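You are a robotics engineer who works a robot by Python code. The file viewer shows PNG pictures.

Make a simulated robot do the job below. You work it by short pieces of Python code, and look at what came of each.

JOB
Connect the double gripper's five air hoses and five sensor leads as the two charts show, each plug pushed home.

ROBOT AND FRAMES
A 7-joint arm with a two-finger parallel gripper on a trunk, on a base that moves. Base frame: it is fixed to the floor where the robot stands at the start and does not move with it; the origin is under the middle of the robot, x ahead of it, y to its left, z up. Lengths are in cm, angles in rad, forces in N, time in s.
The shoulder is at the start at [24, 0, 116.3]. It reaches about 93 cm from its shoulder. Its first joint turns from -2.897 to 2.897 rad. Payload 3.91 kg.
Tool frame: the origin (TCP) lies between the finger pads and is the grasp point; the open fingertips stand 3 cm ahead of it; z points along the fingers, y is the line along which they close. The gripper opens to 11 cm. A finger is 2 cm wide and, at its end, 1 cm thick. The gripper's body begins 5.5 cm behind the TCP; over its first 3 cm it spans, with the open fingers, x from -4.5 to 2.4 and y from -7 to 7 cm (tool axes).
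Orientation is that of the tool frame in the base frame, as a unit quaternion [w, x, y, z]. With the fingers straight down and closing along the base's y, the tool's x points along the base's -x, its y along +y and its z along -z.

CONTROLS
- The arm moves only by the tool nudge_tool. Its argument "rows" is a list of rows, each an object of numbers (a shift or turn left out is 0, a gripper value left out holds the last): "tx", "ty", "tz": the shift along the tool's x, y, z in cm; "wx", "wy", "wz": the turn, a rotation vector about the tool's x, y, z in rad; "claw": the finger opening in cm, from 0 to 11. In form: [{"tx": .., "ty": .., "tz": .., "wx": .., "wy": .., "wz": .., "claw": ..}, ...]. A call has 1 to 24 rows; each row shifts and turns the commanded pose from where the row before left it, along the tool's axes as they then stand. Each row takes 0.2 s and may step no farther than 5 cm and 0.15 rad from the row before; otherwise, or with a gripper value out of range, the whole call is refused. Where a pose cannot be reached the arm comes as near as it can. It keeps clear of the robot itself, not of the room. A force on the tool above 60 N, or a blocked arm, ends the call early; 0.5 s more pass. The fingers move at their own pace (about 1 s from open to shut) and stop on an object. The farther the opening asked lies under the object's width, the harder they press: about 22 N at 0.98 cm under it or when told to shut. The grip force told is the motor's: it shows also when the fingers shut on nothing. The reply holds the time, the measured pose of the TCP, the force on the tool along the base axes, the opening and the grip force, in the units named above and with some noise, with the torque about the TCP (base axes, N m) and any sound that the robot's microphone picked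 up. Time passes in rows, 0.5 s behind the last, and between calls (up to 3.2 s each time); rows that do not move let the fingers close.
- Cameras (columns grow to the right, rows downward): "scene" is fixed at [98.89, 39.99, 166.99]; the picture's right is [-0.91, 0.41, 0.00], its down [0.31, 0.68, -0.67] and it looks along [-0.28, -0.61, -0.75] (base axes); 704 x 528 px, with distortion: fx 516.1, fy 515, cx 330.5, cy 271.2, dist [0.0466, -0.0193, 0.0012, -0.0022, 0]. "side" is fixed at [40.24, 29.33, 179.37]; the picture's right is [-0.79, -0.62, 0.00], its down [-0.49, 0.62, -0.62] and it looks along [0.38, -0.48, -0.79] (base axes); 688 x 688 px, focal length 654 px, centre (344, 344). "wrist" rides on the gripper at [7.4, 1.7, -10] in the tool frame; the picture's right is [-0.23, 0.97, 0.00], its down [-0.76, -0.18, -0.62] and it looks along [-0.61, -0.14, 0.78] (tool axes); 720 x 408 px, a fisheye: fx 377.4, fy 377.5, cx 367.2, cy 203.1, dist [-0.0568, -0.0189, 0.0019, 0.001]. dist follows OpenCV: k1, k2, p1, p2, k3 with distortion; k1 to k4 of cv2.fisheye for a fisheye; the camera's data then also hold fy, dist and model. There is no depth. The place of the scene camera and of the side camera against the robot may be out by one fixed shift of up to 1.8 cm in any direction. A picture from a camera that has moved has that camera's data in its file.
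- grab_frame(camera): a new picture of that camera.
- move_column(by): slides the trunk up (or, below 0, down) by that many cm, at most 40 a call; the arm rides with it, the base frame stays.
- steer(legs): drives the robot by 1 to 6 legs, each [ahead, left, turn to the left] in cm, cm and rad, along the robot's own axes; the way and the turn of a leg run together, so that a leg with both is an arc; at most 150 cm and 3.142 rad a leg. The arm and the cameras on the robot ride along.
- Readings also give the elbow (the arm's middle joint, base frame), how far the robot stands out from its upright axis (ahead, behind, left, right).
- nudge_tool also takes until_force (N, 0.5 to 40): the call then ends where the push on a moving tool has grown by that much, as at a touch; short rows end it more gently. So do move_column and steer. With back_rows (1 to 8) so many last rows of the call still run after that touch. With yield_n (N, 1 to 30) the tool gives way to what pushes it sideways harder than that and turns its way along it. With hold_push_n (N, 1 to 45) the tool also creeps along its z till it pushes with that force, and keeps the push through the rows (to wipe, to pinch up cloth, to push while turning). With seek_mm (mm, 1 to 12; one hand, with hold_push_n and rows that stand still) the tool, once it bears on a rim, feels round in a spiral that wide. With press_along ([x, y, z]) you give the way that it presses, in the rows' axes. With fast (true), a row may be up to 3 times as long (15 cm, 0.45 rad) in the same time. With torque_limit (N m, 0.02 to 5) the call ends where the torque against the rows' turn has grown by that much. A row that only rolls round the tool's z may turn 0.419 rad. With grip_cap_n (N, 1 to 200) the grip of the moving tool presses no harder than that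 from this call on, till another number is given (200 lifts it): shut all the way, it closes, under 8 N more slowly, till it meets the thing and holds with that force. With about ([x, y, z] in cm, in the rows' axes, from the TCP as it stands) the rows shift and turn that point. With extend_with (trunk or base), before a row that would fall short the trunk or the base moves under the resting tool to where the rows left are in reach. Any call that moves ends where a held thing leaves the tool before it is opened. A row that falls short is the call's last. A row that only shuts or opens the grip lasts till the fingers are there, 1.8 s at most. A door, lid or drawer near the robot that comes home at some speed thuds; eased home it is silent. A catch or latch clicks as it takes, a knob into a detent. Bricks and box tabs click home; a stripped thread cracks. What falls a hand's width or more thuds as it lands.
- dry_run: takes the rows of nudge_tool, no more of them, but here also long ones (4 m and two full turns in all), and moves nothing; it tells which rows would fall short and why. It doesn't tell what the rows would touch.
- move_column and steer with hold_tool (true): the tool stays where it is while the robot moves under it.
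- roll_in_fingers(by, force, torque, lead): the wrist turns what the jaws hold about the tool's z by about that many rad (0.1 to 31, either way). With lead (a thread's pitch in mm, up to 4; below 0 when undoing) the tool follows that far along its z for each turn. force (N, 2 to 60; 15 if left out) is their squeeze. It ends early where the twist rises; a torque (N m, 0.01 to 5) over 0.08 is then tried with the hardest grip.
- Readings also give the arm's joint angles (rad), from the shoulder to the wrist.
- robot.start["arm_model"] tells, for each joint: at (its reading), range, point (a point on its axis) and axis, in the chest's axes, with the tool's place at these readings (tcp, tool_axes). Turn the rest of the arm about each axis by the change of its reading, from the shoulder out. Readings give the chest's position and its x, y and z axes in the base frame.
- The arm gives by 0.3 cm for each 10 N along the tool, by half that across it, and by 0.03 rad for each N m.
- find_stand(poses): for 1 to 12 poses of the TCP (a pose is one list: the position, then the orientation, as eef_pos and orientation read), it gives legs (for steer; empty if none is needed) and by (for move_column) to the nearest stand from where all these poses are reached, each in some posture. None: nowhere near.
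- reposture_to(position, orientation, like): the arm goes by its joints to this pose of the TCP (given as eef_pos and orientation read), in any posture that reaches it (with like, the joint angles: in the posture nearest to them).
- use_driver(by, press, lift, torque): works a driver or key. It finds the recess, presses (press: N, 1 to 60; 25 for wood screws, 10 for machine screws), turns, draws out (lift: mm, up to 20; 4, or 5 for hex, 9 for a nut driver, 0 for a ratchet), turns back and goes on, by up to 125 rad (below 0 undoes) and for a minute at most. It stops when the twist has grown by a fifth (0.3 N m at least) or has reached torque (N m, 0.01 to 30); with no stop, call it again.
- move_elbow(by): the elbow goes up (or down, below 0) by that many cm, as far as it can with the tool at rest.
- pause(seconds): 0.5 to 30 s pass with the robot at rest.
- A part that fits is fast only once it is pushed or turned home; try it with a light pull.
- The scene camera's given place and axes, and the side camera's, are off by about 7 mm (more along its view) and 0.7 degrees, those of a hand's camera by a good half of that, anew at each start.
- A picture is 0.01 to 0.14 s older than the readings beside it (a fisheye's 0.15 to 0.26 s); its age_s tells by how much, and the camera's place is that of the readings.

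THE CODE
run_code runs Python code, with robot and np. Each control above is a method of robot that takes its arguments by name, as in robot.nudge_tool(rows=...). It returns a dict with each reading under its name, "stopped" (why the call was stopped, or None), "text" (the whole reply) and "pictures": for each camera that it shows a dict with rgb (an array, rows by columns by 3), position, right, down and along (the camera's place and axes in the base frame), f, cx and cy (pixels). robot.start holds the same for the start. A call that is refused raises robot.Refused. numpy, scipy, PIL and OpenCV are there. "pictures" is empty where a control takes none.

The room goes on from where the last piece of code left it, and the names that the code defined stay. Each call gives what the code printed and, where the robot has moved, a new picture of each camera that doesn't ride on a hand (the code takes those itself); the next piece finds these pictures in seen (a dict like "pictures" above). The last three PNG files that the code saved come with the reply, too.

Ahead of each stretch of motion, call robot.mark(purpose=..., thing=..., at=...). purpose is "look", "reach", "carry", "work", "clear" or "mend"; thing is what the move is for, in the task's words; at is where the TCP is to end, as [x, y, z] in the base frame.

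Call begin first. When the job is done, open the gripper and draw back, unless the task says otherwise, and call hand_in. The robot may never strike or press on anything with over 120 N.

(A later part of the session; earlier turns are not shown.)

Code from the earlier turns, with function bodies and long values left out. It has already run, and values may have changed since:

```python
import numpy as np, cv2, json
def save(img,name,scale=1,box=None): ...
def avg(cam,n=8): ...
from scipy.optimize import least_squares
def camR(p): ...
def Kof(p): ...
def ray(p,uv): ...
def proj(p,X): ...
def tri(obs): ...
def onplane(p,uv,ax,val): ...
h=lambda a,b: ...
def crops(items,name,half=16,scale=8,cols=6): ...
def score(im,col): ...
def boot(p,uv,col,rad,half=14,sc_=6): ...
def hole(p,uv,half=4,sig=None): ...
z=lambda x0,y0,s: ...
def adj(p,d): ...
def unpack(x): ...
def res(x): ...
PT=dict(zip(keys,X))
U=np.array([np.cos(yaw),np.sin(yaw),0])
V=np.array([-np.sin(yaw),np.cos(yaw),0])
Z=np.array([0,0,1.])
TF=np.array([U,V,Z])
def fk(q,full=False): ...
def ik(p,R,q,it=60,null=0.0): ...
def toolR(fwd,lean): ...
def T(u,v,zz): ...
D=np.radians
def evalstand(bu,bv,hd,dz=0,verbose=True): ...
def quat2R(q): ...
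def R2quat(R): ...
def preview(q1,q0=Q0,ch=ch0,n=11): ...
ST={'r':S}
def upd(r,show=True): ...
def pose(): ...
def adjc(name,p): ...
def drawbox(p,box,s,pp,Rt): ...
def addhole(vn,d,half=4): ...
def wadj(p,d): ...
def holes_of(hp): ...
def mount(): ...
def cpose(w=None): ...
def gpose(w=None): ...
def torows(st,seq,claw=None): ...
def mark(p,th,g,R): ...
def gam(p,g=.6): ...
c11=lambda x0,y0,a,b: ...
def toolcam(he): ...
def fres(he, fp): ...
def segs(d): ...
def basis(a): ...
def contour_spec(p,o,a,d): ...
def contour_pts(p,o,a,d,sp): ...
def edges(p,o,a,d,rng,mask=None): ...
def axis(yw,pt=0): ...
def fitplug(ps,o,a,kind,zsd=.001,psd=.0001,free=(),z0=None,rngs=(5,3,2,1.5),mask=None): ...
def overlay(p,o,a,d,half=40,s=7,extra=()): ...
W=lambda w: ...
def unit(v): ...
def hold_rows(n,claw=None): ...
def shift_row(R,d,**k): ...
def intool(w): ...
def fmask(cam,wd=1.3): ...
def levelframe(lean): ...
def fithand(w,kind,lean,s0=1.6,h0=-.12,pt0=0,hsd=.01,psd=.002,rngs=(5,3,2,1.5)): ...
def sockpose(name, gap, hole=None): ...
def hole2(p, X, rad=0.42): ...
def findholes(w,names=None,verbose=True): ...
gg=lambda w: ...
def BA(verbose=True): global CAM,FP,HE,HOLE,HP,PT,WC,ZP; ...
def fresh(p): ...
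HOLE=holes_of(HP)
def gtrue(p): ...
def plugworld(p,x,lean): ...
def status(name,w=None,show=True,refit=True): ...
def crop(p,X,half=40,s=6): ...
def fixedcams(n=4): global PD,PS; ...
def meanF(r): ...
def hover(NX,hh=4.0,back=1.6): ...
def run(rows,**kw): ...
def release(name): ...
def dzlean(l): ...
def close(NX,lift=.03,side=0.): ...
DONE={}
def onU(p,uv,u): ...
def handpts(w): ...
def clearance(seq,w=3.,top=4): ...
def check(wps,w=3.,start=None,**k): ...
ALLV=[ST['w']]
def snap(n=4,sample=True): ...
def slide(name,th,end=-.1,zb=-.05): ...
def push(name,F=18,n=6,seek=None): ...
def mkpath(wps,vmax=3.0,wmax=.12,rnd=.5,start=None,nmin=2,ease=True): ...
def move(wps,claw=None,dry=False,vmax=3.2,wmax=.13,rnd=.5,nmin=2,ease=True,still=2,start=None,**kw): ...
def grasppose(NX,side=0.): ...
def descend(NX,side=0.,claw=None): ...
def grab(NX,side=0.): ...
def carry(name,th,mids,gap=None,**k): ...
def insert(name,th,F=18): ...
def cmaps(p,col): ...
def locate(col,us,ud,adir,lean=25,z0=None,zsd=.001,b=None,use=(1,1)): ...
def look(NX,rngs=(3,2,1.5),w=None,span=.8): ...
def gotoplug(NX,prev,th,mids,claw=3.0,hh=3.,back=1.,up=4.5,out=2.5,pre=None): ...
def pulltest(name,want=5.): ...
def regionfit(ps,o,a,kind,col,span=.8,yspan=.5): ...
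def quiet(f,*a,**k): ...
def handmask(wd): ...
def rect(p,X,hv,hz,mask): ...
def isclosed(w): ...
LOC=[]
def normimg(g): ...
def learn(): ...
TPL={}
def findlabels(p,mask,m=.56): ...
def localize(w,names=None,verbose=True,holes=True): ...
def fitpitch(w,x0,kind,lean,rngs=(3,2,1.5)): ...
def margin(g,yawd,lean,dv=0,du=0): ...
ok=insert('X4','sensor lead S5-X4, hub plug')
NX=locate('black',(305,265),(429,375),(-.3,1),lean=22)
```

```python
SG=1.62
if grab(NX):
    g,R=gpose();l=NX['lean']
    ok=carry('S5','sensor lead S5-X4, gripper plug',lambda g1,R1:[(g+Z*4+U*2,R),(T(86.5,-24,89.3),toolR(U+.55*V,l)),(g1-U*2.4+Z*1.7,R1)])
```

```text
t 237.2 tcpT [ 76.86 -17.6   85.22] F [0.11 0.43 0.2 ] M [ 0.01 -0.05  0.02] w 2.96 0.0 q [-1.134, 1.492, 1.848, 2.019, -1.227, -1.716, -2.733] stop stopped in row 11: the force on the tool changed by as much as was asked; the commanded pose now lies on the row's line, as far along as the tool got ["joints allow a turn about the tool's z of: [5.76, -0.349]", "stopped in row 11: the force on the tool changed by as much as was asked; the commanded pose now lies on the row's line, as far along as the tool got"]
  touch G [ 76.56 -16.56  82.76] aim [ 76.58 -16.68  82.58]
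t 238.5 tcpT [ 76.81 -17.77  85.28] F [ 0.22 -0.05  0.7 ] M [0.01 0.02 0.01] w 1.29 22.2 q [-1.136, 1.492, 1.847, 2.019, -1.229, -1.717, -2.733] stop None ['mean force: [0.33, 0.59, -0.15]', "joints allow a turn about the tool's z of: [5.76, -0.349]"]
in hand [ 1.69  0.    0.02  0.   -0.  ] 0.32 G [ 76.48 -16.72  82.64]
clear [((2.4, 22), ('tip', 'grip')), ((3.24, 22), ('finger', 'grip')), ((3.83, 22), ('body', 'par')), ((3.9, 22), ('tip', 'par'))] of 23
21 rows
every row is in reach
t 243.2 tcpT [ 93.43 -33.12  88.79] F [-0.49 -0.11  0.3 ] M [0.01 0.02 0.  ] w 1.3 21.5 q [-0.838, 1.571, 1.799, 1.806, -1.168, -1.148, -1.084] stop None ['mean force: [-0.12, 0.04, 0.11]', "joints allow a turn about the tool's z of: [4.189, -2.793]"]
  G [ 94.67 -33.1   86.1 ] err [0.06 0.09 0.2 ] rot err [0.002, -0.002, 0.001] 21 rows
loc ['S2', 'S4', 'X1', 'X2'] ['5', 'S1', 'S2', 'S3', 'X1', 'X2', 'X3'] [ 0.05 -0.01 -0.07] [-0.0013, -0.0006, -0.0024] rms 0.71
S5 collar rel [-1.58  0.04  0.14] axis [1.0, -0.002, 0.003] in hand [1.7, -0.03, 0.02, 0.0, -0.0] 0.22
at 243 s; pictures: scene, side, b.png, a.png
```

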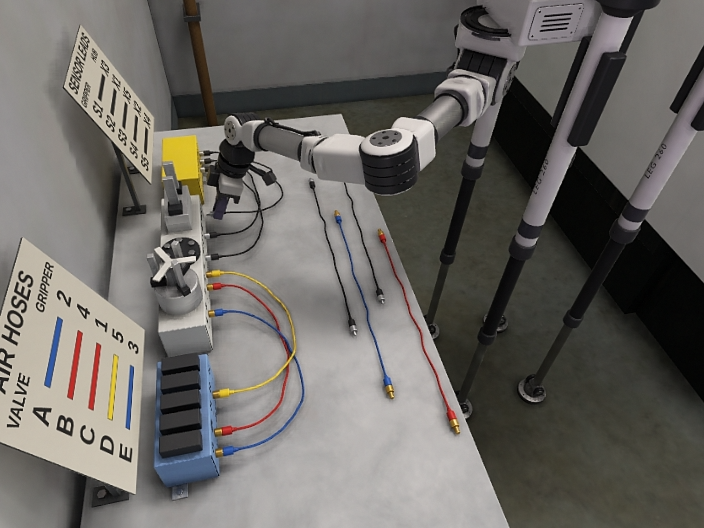

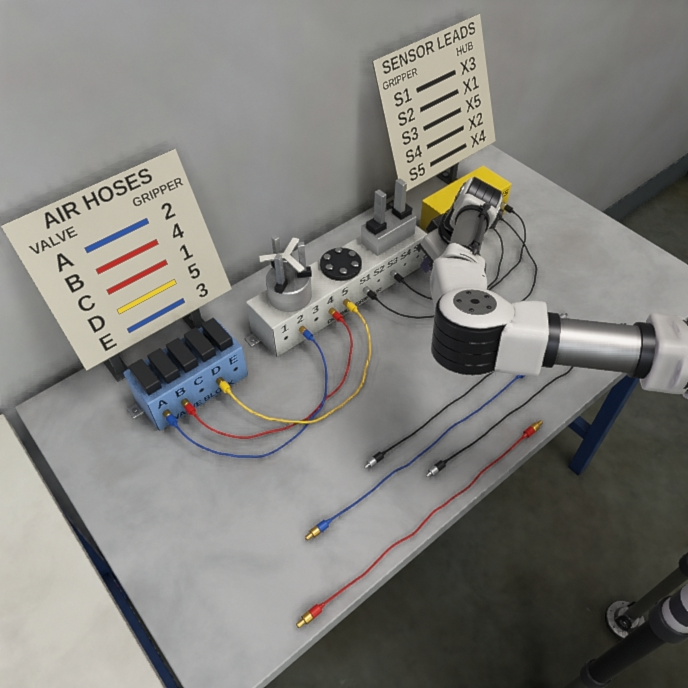

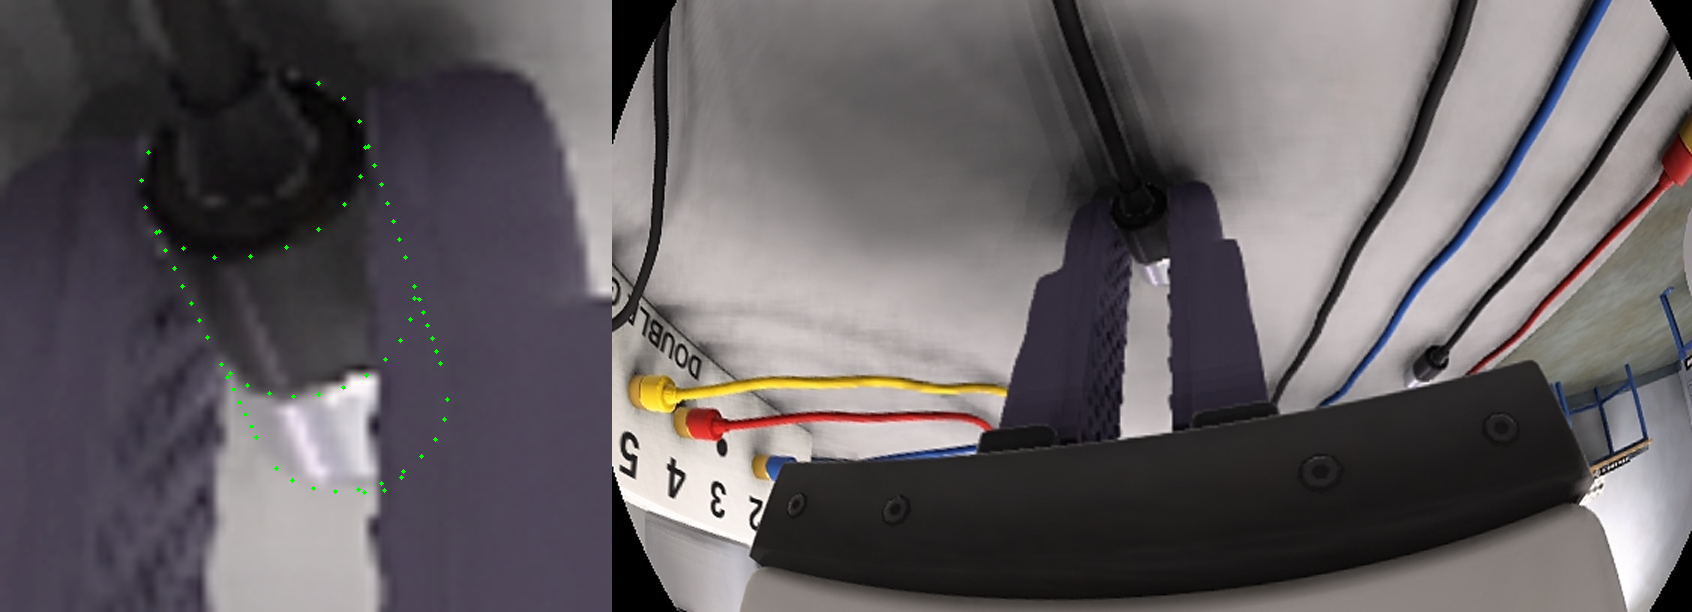

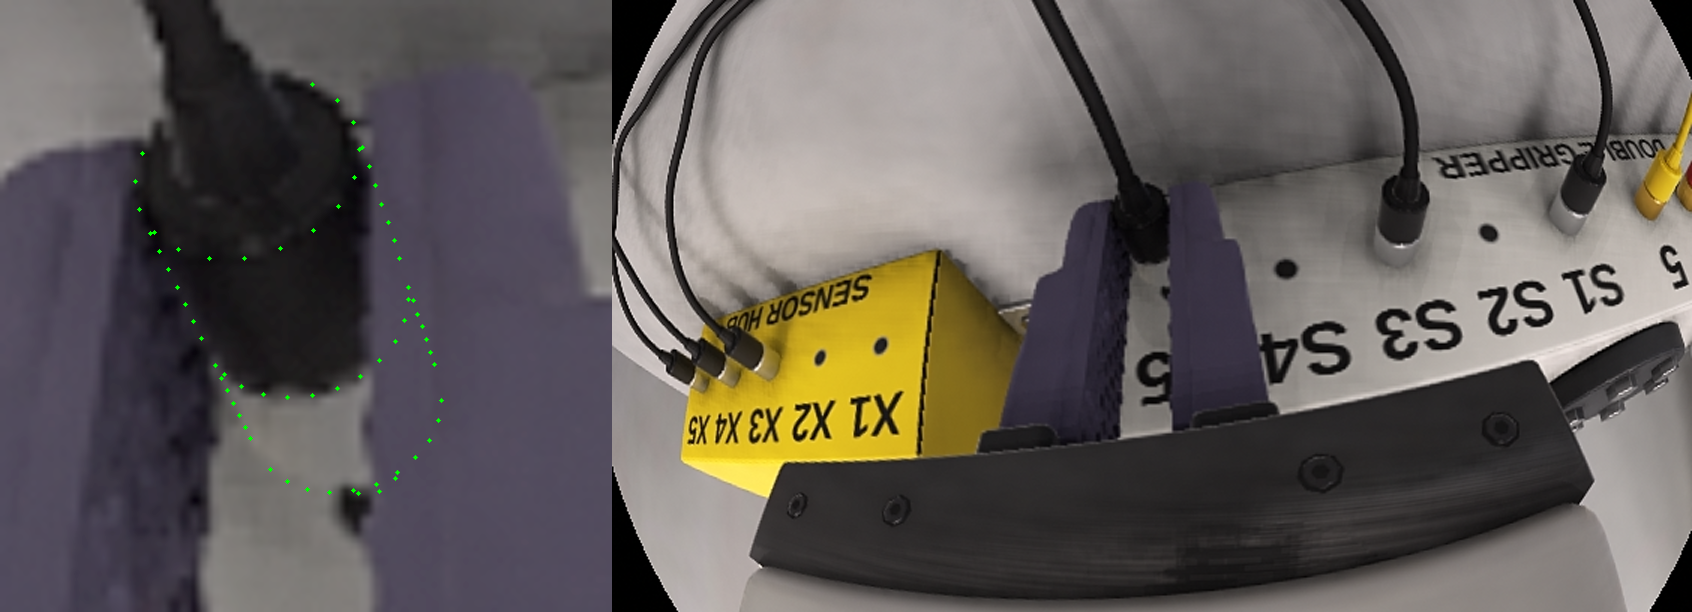

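```python
ok=insert('S5','sensor lead S5-X4, gripper plug');print(ok)
def holeonly(w):
    f=findholes(w,None,False);p=W(w);X=np.array([HOLE[k] for k in f]);u=np.array(list(f.values()))
    s=least_squares(lambda d:np.r_[((proj(adj(p,d),X).reshape(-1,2)-u)/.12).ravel(),d[:3]/.18,d[3:]/.0015],np.zeros(6));return adj(p,s.x),len(f)
LOC=[x for x in LOC if x[0]!=0]
p,n=holeonly(ST['w']);LOC.append((len(ALLV),ST['w'],p,n+2));learn();print({k:v[2] for k,v in TPL.items()})
status('S5',ST['w'],False)
NX=locate('black',None,None,(0,1),b=PT['bL'],lean=22)
```

```text
t 245.4 tcpT [ 94.83 -33.25  88.31] F [-1.2   0.75  1.2 ] M [ 0.05 -0.03  0.06] w 1.3 22.2 q [-0.812, 1.581, 1.806, 1.761, -1.187, -1.131, -1.066] stop stopped in row 7: the force on the tool changed by as much as was asked; the commanded pose now lies on the row's line, as far along as the tool got ["joints allow a turn about the tool's z of: [4.189, -2.793]", "stopped in row 7: the force on the tool changed by as much as was asked; the commanded pose now lies on the row's line, as far along as the tool got"]
loc ['S2', 'S4', 'X1', 'X2'] ['S1', 'S2', 'S3', 'X1', 'X2', 'X3'] [0.05 0.02 0.04] [-0.0013, -0.001, -0.0016] rms 0.78
S5 collar rel [-0.41 -0.04 -0.13] axis [1.0, -0.001, 0.004] in hand [1.66, -0.05, 0.02, -0.0, -0.0] 0.17
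t 246.9 tcpT [ 95.42 -33.27  88.35] F [-15.77   1.25   2.  ] M [0.03 0.31 0.08] w 1.29 21.9 q [-0.794, 1.576, 1.799, 1.723, -1.213, -1.14, -1.037] stop None ['mean force: [-9.14, 3.23, 2.43]', "joints allow a turn about the tool's z of: [4.014, -2.793]", 'heard: snap']
loc ['S2', 'S4', 'X1', 'X2'] ['S1', 'S2', 'S3', 'S4', 'X1', 'X2', 'X3'] [0.03 0.05 0.05] [-0.0008, -0.0012, -0.0019] rms 0.82
S5 collar rel [ 0.12 -0.02 -0.11] axis [1.0, -0.002, -0.009] in hand [1.65, -0.05, 0.02, -0.0, 0.0] 0.2
t 248.3 tcpT [ 95.37 -33.26  88.3 ] F [ 6.55 -1.29 -0.1 ] M [-0.05 -0.1  -0.01] w 1.29 22.5 q [-0.806, 1.573, 1.798, 1.744, -1.189, -1.133, -1.052] stop None ['mean force: [5.23, -2.33, -0.05]', "joints allow a turn about the tool's z of: [4.189, -2.793]"]
loc ['S2', 'S4', 'X1', 'X2'] ['S1', 'S2', 'S3', 'S4', 'X1', 'X2', 'X3'] [0.05 0.15 0.03] [-0.0023, -0.001, -0.0034] rms 0.84
S5 collar rel [ 0.12 -0.01 -0.11] axis [1.0, -0.002, 0.007] in hand [1.66, -0.05, 0.02, -0.01, 0.0] 0.21
PULL [ 5.62 -1.12 -0.05] moved [-0.  0. -0.]
True
{'A': 40, 'B': 40, 'C': 27, 'D': 16, 'E': 34, '1': 22, '2': 22, '3': 10, '4': 10, '5': 10, 'S1': 6, 'S2': 58, 'S3': 58, 'S4': 10, 'S5': 7, 'X1': 4, 'X2': 58, 'X3': 58, 'X5': 4}
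loc ['S2', 'S4', 'X1', 'X2'] ['S1', 'S2', 'S3', 'S4', 'X1', 'X2', 'X3'] [0.06 0.14 0.03] [-0.0022, -0.0003, -0.0032] rms 0.72
S5 collar rel [ 0.13 -0.02 -0.12] axis [1.0, -0.002, 0.006] in hand [1.66, -0.05, 0.02, -0.01, 0.0] 0.21
region [69.88  3.75 82.64] [-0.08  1.    0.  ] 34.8
edge [70.09  3.79 82.64] [-0.03  1.   -0.  ] 0.31
at 248 s; pictures: scene, side, a.png, c.png
```

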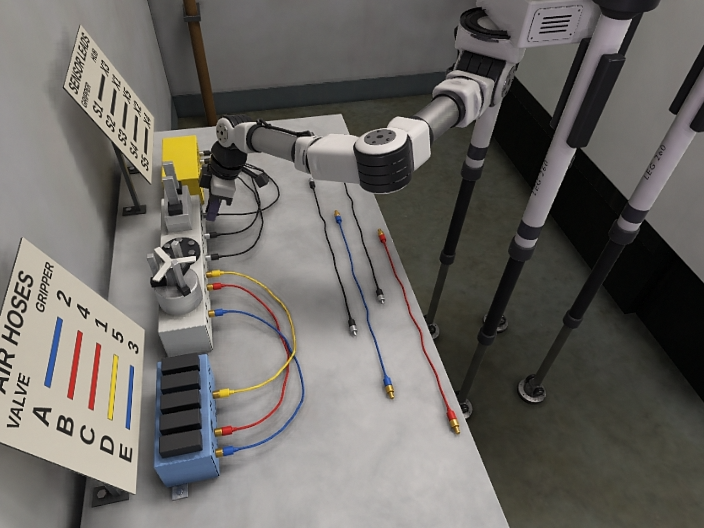

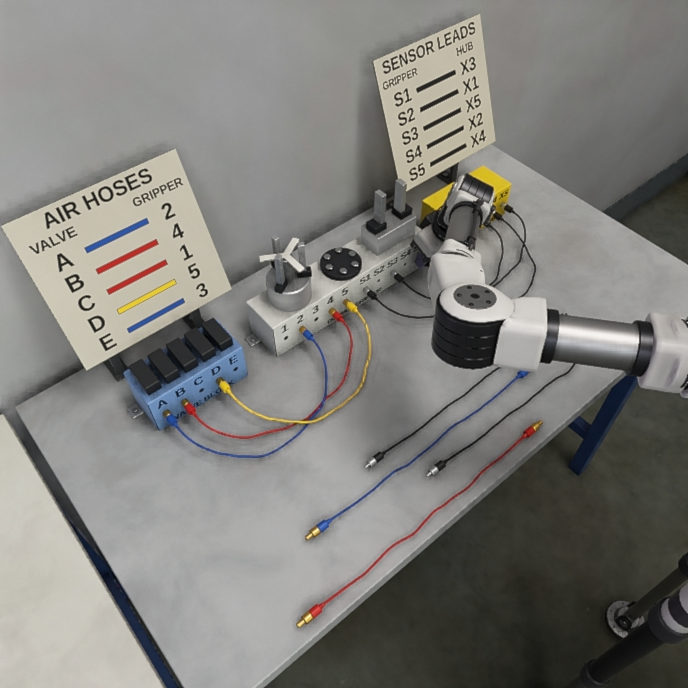

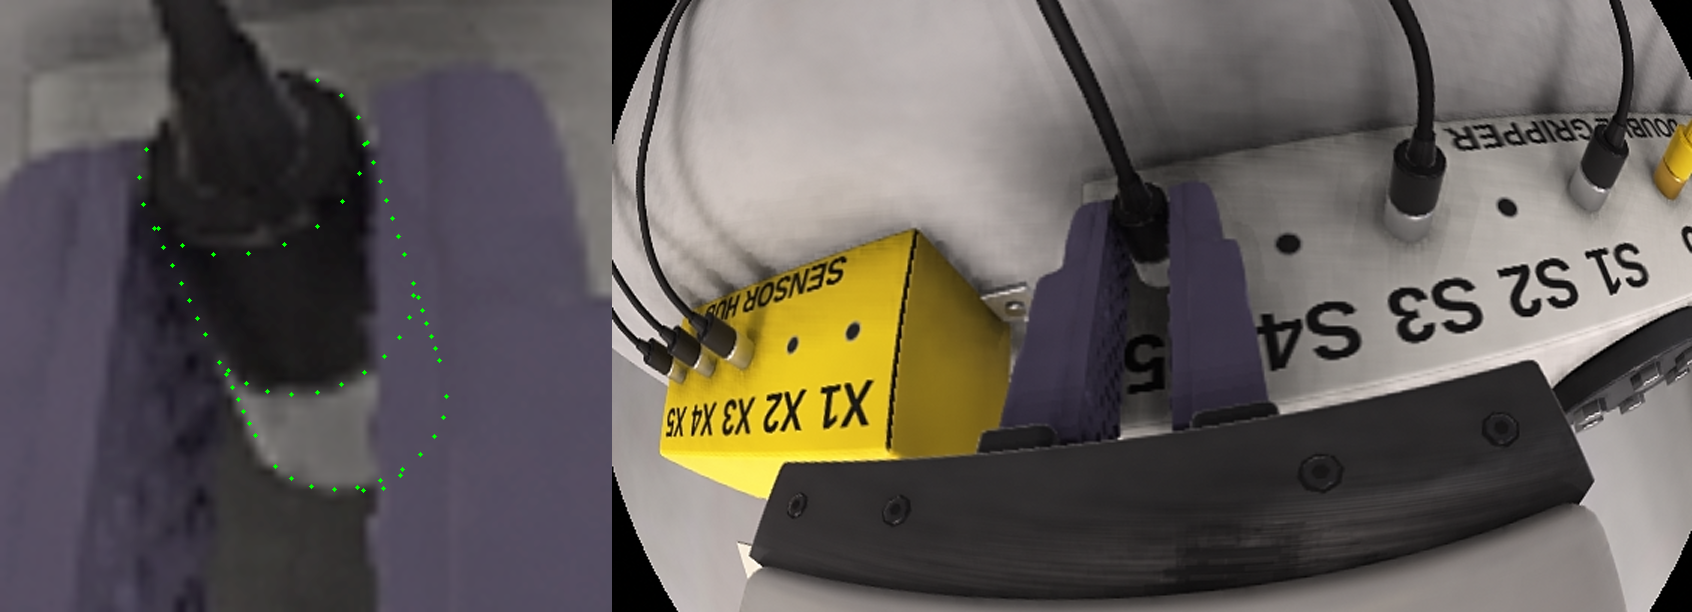

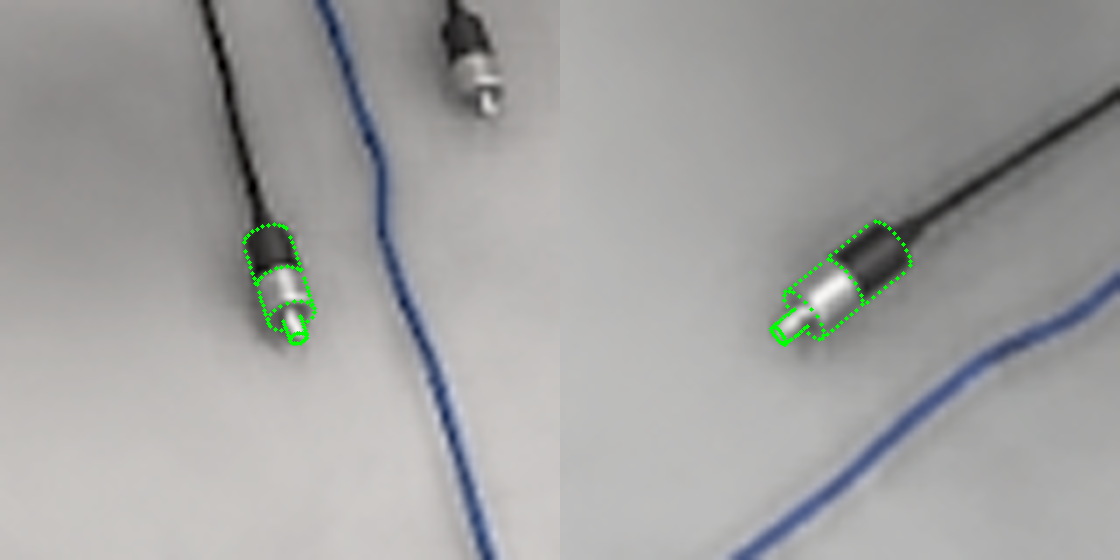

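```python
print(NX)
print(DONE)
PS,PD=fixedcams()
```

```text
{'o': array([ 69.2 , -11.79,  82.64]), 'a': array([ 0.19,  0.98, -0.  ]), 'kind': 'lead', 'col': 'black', 'lean': np.float64(0.3839724354387525)}
{'S3': (np.True_, -0.01, 6.2), 'X3': (np.True_, 0.08, 6.0), 'S1': (np.True_, 0.1, 6.4), 'B': (np.True_, 0.1, 8.0), '4': (np.True_, -0.03, 5.9), 'A': (np.True_, 0.05, 5.7), '2': (np.True_, 0.12, 6.5), 'D': (np.True_, 0.08, 7.3), '5': (np.True_, 0.04, 7.3), 'X4': (np.True_, 0.13, 4.9), 'S5': (np.True_, 0.12, 5.6)}
at 248 s; pictures: none, as the robot has not moved
```

```python
g,R=gpose();print(TF@g, TF@R)
print(TF@NX['o'],TF@NX['a'])
gh,Rh=hover(NX,3.,1.);print(TF@gh,TF@Rh)
print({k:np.round(TF@v,1) if len(v)==3 else v for k,v in PT.items()})
print({k:np.round(TF@v,1) for k,v in HOLE.items()})
save(PS['rgb'],'a.png',2);save(PD['rgb'],'b.png',2)
```

```text
[ 96.4  -33.29  85.74] [[-0.93 -0.    0.38]
 [-0.    1.    0.  ]
 [-0.38  0.   -0.92]]
[70.09  3.79 82.64] [-0.03  1.   -0.  ]
[70.17  1.17 85.64] [[ 0.03 -1.   -0.01]
 [-0.93 -0.03  0.37]
 [-0.37  0.   -0.93]]
{'red1L': array([57.3, 24.7, 82.7]), 'red1R': array([ 57.5, -21.2,  82.7]), 'aL': array([62.4, -5.2, 82.7]), 'aR': array([ 61.5, -50.7,  82.6]), 'blue1L': array([66.6, 15.9, 82.7]), 'blue1R': array([ 66.3, -29.7,  82.6]), 'bL': array([70.1,  1.6, 82.6]), 'bR': array([ 70.2, -44. ,  82.6]), 'cL': array([75.3, 31. , 82.6]), 'cR': array([ 75.4, -14.7,  82.7]), 'yelL': array([ 77.9, -27.1,  82.7]), 'yelR': array([ 77. , -72.7,  82.7]), 'blue2L': array([ 81.7, -10.2,  82.6]), 'dL': array([86.6, 10.7, 82.6]), 'dR': array([ 89. , -34.9,  82.6]), 'eL': array([92. ,  6.4, 82.6]), 'eR': array([ 95.8, -39.1,  82.7]), 'red2L': array([97.6, 33.6, 82.6]), 'red2R': array([ 95.5, -12. ,  82.6]), 'S5': array([ 98.1, -33.7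,  86.2]), 'X1': array([ 98.1, -44.8,  86.2]), 'X2': array([ 98.1, -48.3,  86.2]), 'X3': array([ 98.2, -51.8,  86.2]), 'X4': array([ 98.1, -55.4,  86.2]), 'X5': array([ 98.1, -58.9,  86.2]), 'valveFLb': array([98.1, 26.9, 82. ]), 'gripFLb': array([98.2,  2.1, 82. ]), 'gripFLt': array([98.2,  2. , 90.1]), 'gripBLt': array([106.5,   2. ,  90. ]), 'gripFRt': array([ 98.2, -35.6,  90.4]), 'hubFLt': array([ 98.1, -42.1,  90.2]), 'hubFRt': array([ 98.3, -59.7,  90.6]), 'hubBRt': array([106.4, -60.4,  90.3]), 'hubFLb': array([ 98.2, -42.2,  82. ]), 'valveFRt': array([98. ,  8.8, 90.6]), 'valveFLt': array([98.1, 26.8, 90.4]), 'star_f': array([ 97.8,  -4.8, 100.7]), 'par_FLt': array([ 99.7, -23.6,  95.2]), 'par_fing': array([102.2, -26. , 103.1]), 'jaw_fing': array([100.3,  -1.7, 107.5]), 'air_BR': array([107.9,   3.7,  93.4]), 'air_BL': array([107.9,  31.8,  93.4]), 'air_TR': array([117.8,   3.7, 117.5]), 'sen_TL': array([118.1, -37.7, 117.2]), 'sen_TR': array([117.9, -65.4, 117.4]), 'hA': array([98.1, 24.5, 86.1]), 'hB': array([98.1, 21. , 86.1]), 'hC': array([98.1, 17.5, 86.1]), 'hD': array([98.1, 14. , 86.1]), 'hE': array([98.1, 10.4, 86.1]), 'h1': array([98.1, -0.6, 86.2]), 'h2': array([98.1, -4.1, 86.1]), 'h3': array([98.1, -7.6, 86.2]), 'h4': array([ 98.1, -11.1,  86.2]), 'h5': array([ 98.1, -14.7,  86.2]), 'hS1': array([ 98.1, -19.7,  86.2]), 'hS2': array([ 98.1, -23.2,  86.2]), 'hS3': array([ 98.1, -26.7,  86.2]), 'hS4': array([ 98.1, -30.2,  86.2]), 'hS5': array([ 98.1, -33.7,  86.2]), 'hX1': array([ 98.1, -44.7,  86.3]), 'hX2': array([ 98.1, -48.3,  86.3]), 'hX3': array([ 98.1, -51.7,  86.3]), 'hX4': array([ 98.1, -55.3,  86.3]), 'hX5': array([ 98.1, -58.8,  86.3]), 'blue2R': array([ 81.6, -56. ,  82.6]), 'tableFR': array([ 55.2, -77.5,  82. ])}
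{'A': array([98. , 24.8, 85.9]), 'B': array([98. , 21.3, 85.9]), 'C': array([98. , 17.8, 85.9]), 'D': array([98. , 14.3, 85.9]), 'E': array([98. , 10.8, 85.9]), '1': array([98. , -0.2, 85.9]), '2': array([98. , -3.7, 85.9]), '3': array([98. , -7.2, 85.9]), '4': array([ 98. , -10.7,  85.9]), '5': array([ 98. , -14.2,  85.9]), 'S1': array([ 98. , -19.2,  85.9]), 'S2': array([ 98. , -22.7,  85.9]), 'S3': array([ 98. , -26.2,  85.9]), 'S4': array([ 98. , -29.7,  85.9]), 'S5': array([ 98. , -33.2,  85.9]), 'X1': array([ 98. , -44.2,  85.9]), 'X2': array([ 98. , -47.7,  85.9]), 'X3': array([ 98. , -51.2,  85.9]), 'X4': array([ 98. , -54.7,  85.9]), 'X5': array([ 98. , -58.2,  85.9])}
at 248 s; pictures: a.png, b.png
```

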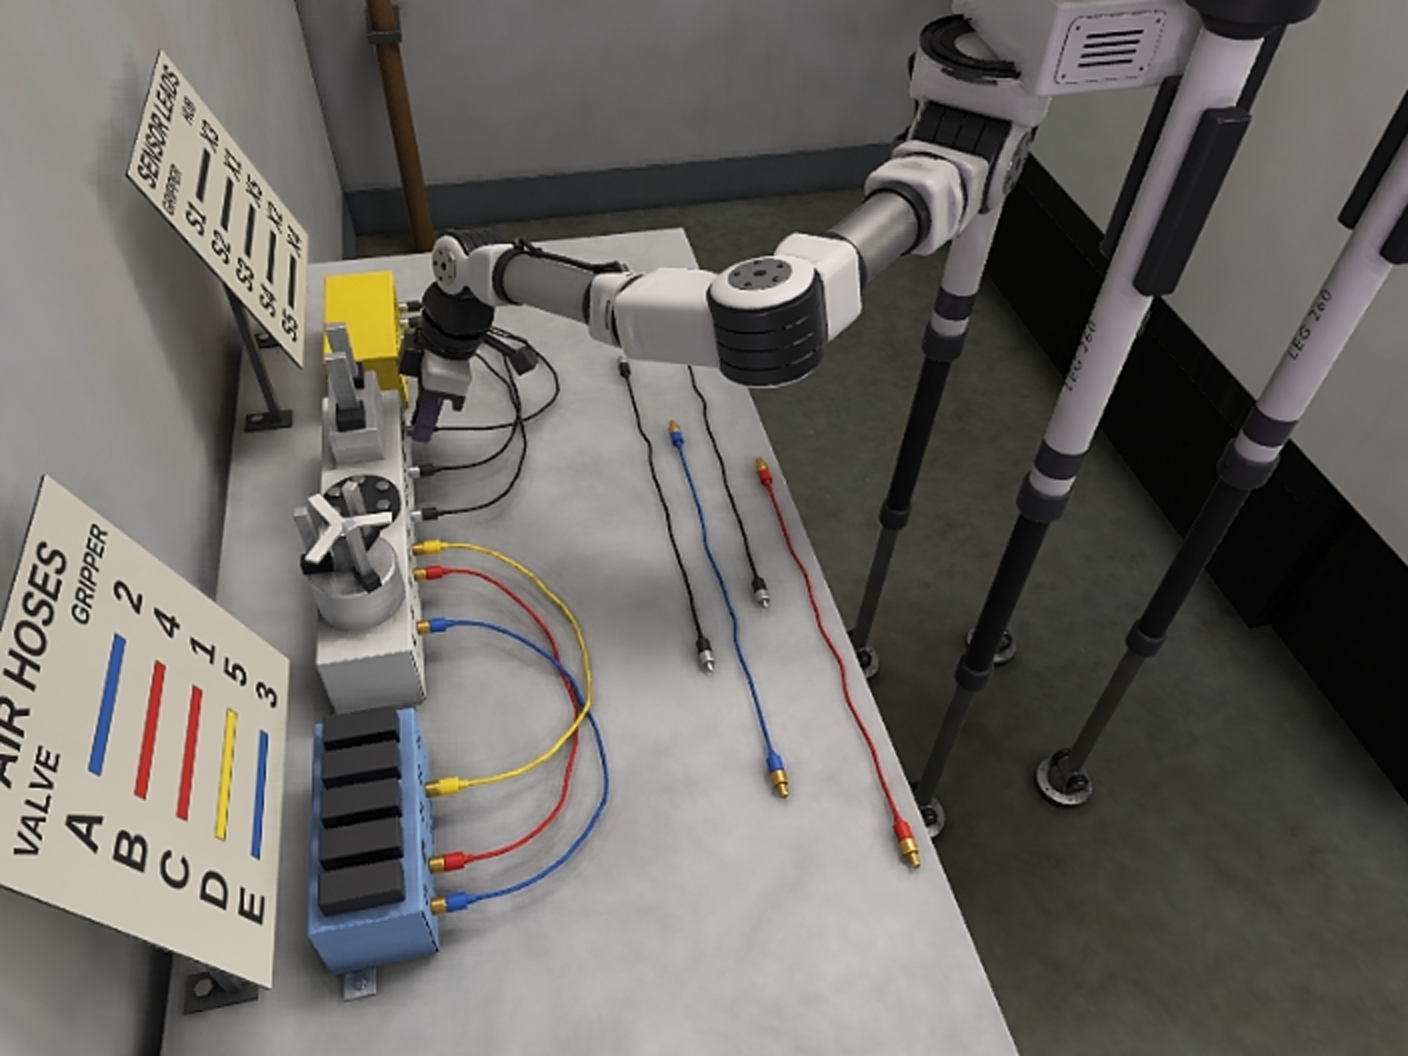

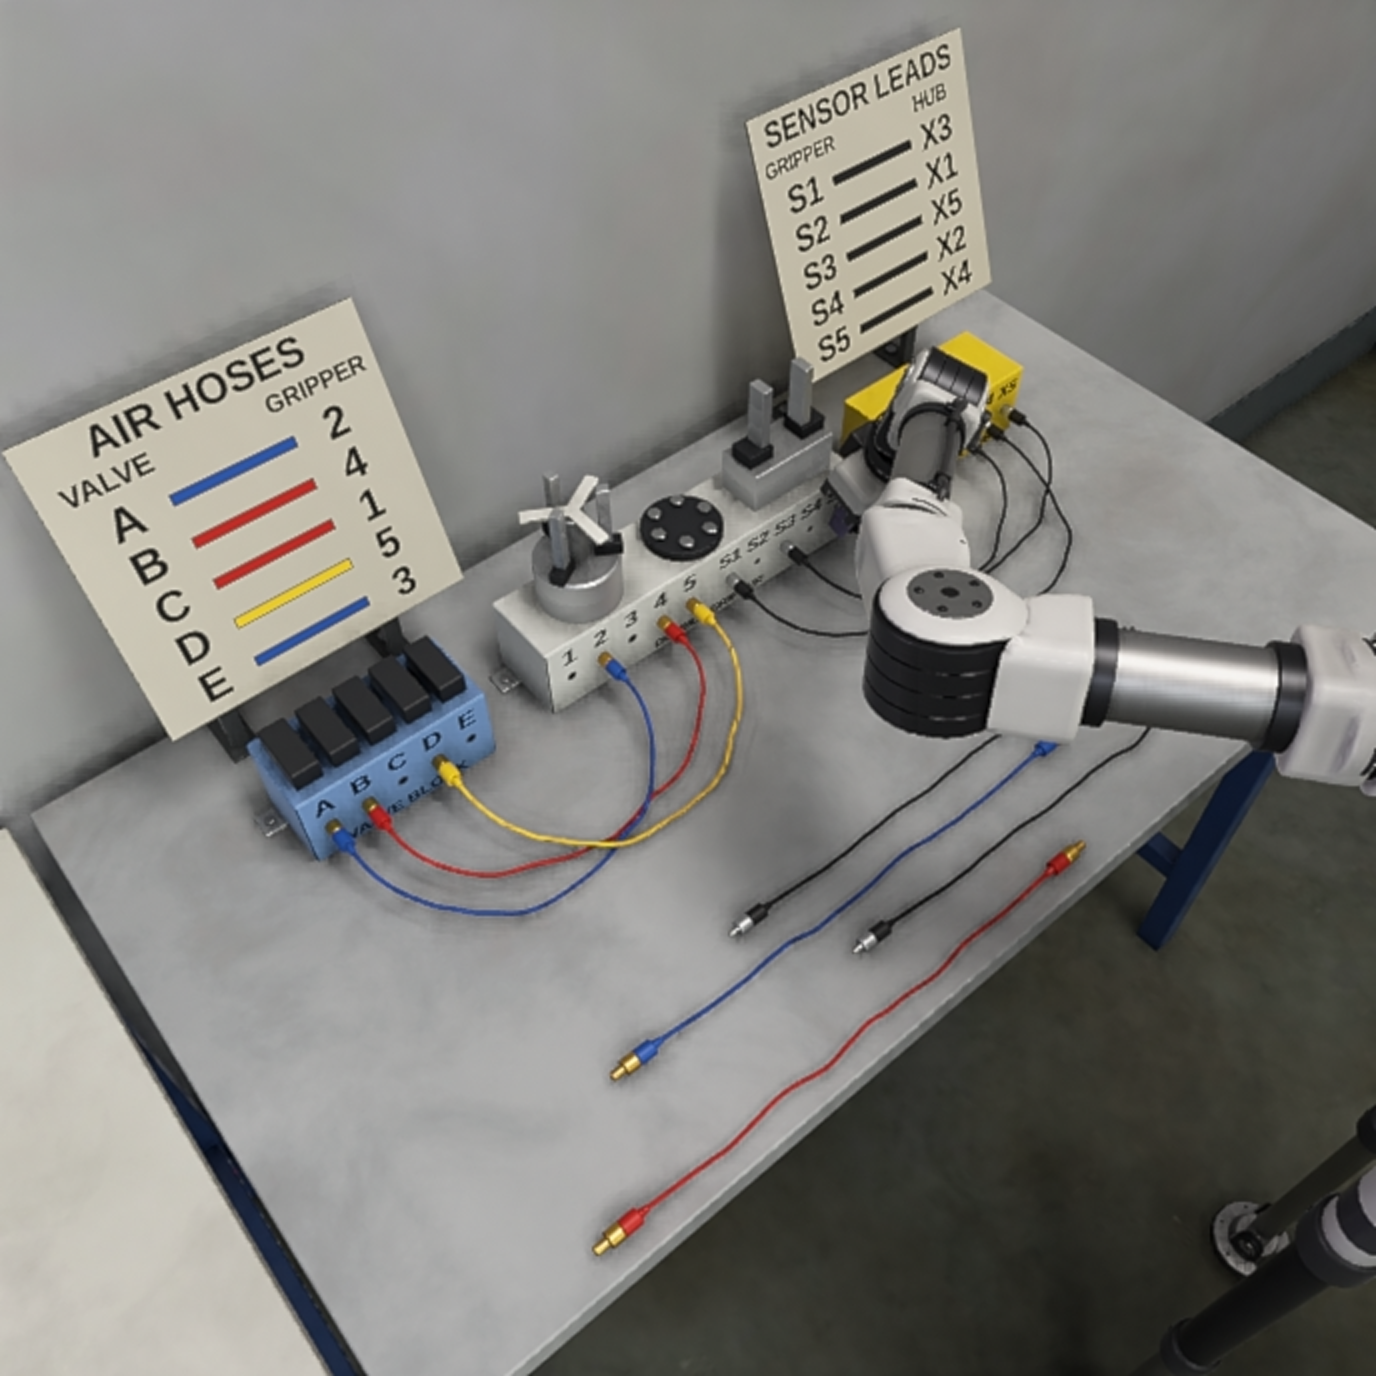

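```python
gotoplug(NX,'sensor lead S5-X4, gripper plug','sensor lead S2-X1, gripper plug',[(T(83,-20,92),toolR(T(1,.9,0),D(22)))])
```

```text
clear [((1.17, 0), ('tip', 'grip')), ((2.03, 0), ('finger', 'grip')), ((2.67, 0), ('tip', 'par')), ((2.8, 0), ('body', 'par'))] of 25
22 rows
every row is in reach
t 249.5 tcpT [ 95.37 -33.27  88.3 ] F [-0.19  1.29 -0.4 ] M [0.01 0.02 0.01] w 2.61 0.0 q [-0.806, 1.573, 1.798, 1.742, -1.189, -1.133, -1.051] stop None ['mean force: [0.37, -0.33, 0.18]', "joints allow a turn about the tool's z of: [4.189, -2.793]"]
t 254.4 tcpT [69.85  0.22 88.27] F [-0.45 -0.72 -0.4 ] M [-0.01 -0.03  0.02] w 2.99 0.1 q [-1.623, 1.642, 1.855, 2.105, -1.155, -1.491, -2.142] stop None ['mean force: [0.01, -0.33, 0.18]', "joints allow a turn about the tool's z of: [3.316, -1.222]"]
  G [69.93  1.22 85.71] err [-0.24  0.05  0.07] rot err [-0.003, 0.002, 0.001] 22 rows
no landmarks
region [69.84  3.69 82.64] [-0.15  0.99 -0.  ] 21.5
plug [69.99  3.69 82.64] [-0.03  1.   -0.  ] 0.47 moved [-0.1 -0.1 -0. ]
at 254 s; pictures: scene, side, a.png
```

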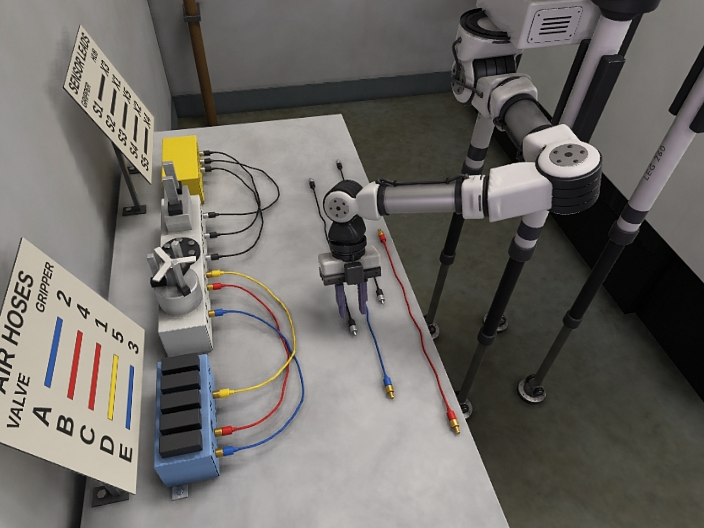

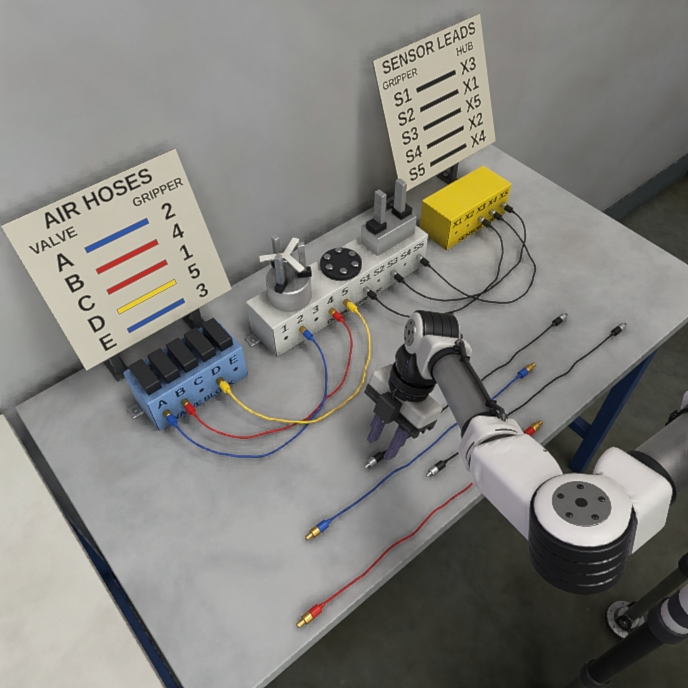

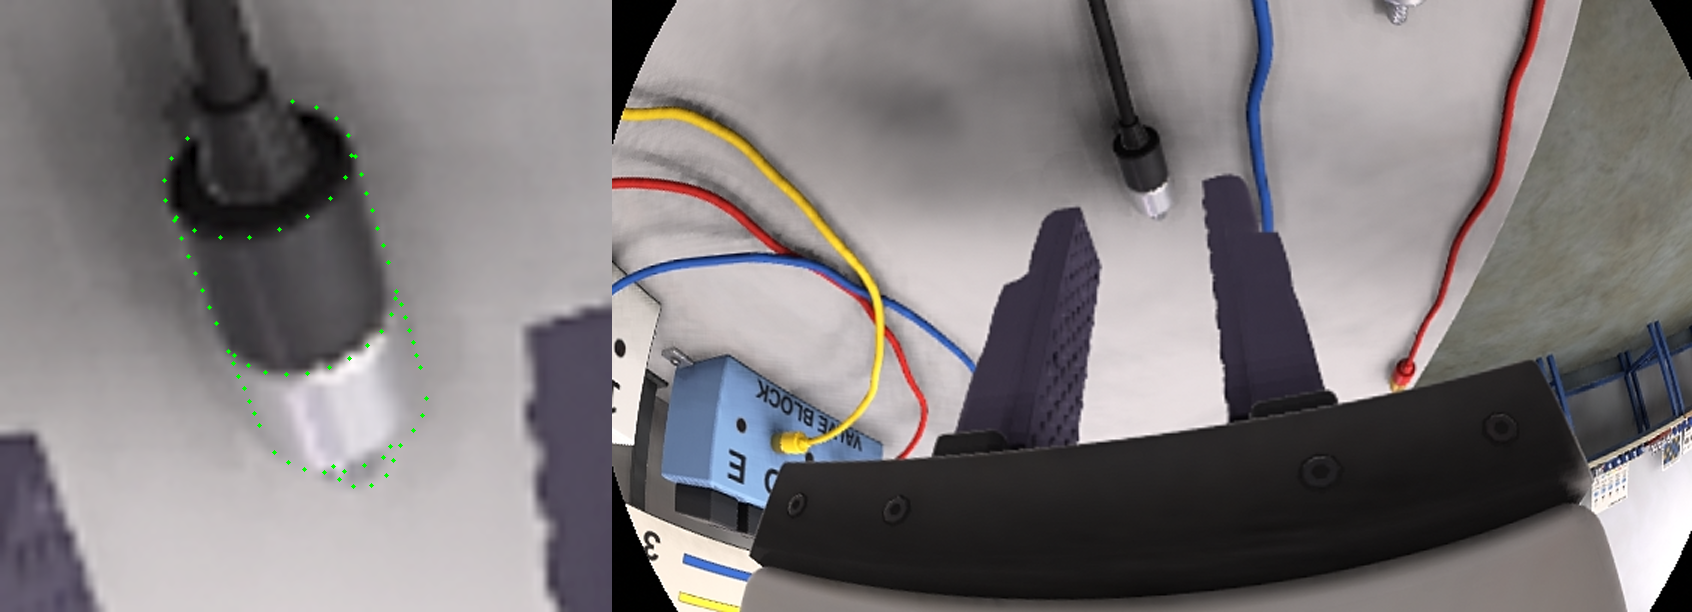

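```python
if grab(NX):
    g,R=gpose(); l=NX['lean']
    carry('S2','sensor lead S2-X1, gripper plug', lambda g1,R1:[(g+Z*4.5+U*.8-V*.8,R),(T(81,-15,89.3),toolR(T(1,.7,0),l)),(g1-U*6+Z*2.8,R1),(g1-U*2.3+Z*1.6,R1)])
```

```text
t 257.1 tcpT [70.04  1.21 85.15] F [ 0.14 -0.17 -0.2 ] M [ 0.   -0.02 -0.05] w 2.99 0.2 q [-1.614, 1.6, 1.918, 2.059, -1.094, -1.447, -2.135] stop stopped in row 11: the force on the tool changed by as much as was asked; the commanded pose now lies on the row's line, as far along as the tool got ["joints allow a turn about the tool's z of: [4.189, -1.396]", "stopped in row 11: the force on the tool changed by as much as was asked; the commanded pose now lies on the row's line, as far along as the tool got"]
  touch G [69.98  2.29 82.67] aim [70.04  2.07 82.58]
t 258.4 tcpT [70.06  0.96 85.15] F [-0.11 -0.43  0.  ] M [-0.01 -0.01  0.03] w 1.3 22.3 q [-1.611, 1.6, 1.918, 2.059, -1.094, -1.449, -2.138] stop None ['mean force: [0.19, 0.21, 0.12]', "joints allow a turn about the tool's z of: [4.189, -1.396]"]
in hand [ 1.8  -0.    0.02  0.    0.  ] 0.26 G [70.14  2.   82.56]
clear [((2.5, 23), ('tip', 'grip')), ((3.35, 23), ('finger', 'grip')), ((3.83, 23), ('tip', 'flange')), ((3.94, 23), ('body', 'par'))] of 24
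22 rows
every row is in reach
t 263.4 tcpT [ 93.33 -22.69  88.33] F [ 0.78  1.1  -0.4 ] M [0. 0. 0.] w 1.3 22.2 q [-1.033, 1.59, 1.826, 1.794, -1.223, -1.056, -0.876] stop None ['mean force: [-0.07, -0.33, 0.01]', "joints allow a turn about the tool's z of: [3.84, -2.967]"]
  G [ 94.28 -22.71  85.87] err [-0.21 -0.03 -0.04] rot err [0.007, -0.004, -0.001] 22 rows
loc ['3', 'S4', 'X1'] ['2', '3', '4', '5', 'S5', 'X1'] [ 0.24 -0.05 -0.16] [-0.0019, -0.0001, -0.0018] rms 0.62
S2 collar rel [-1.7  -0.11 -0.18] axis [1.0, -0.002, 0.004] in hand [1.77, -0.05, 0.03, 0.0, -0.0] 0.24
at 263 s; pictures: scene, side, b.png, a.png
```

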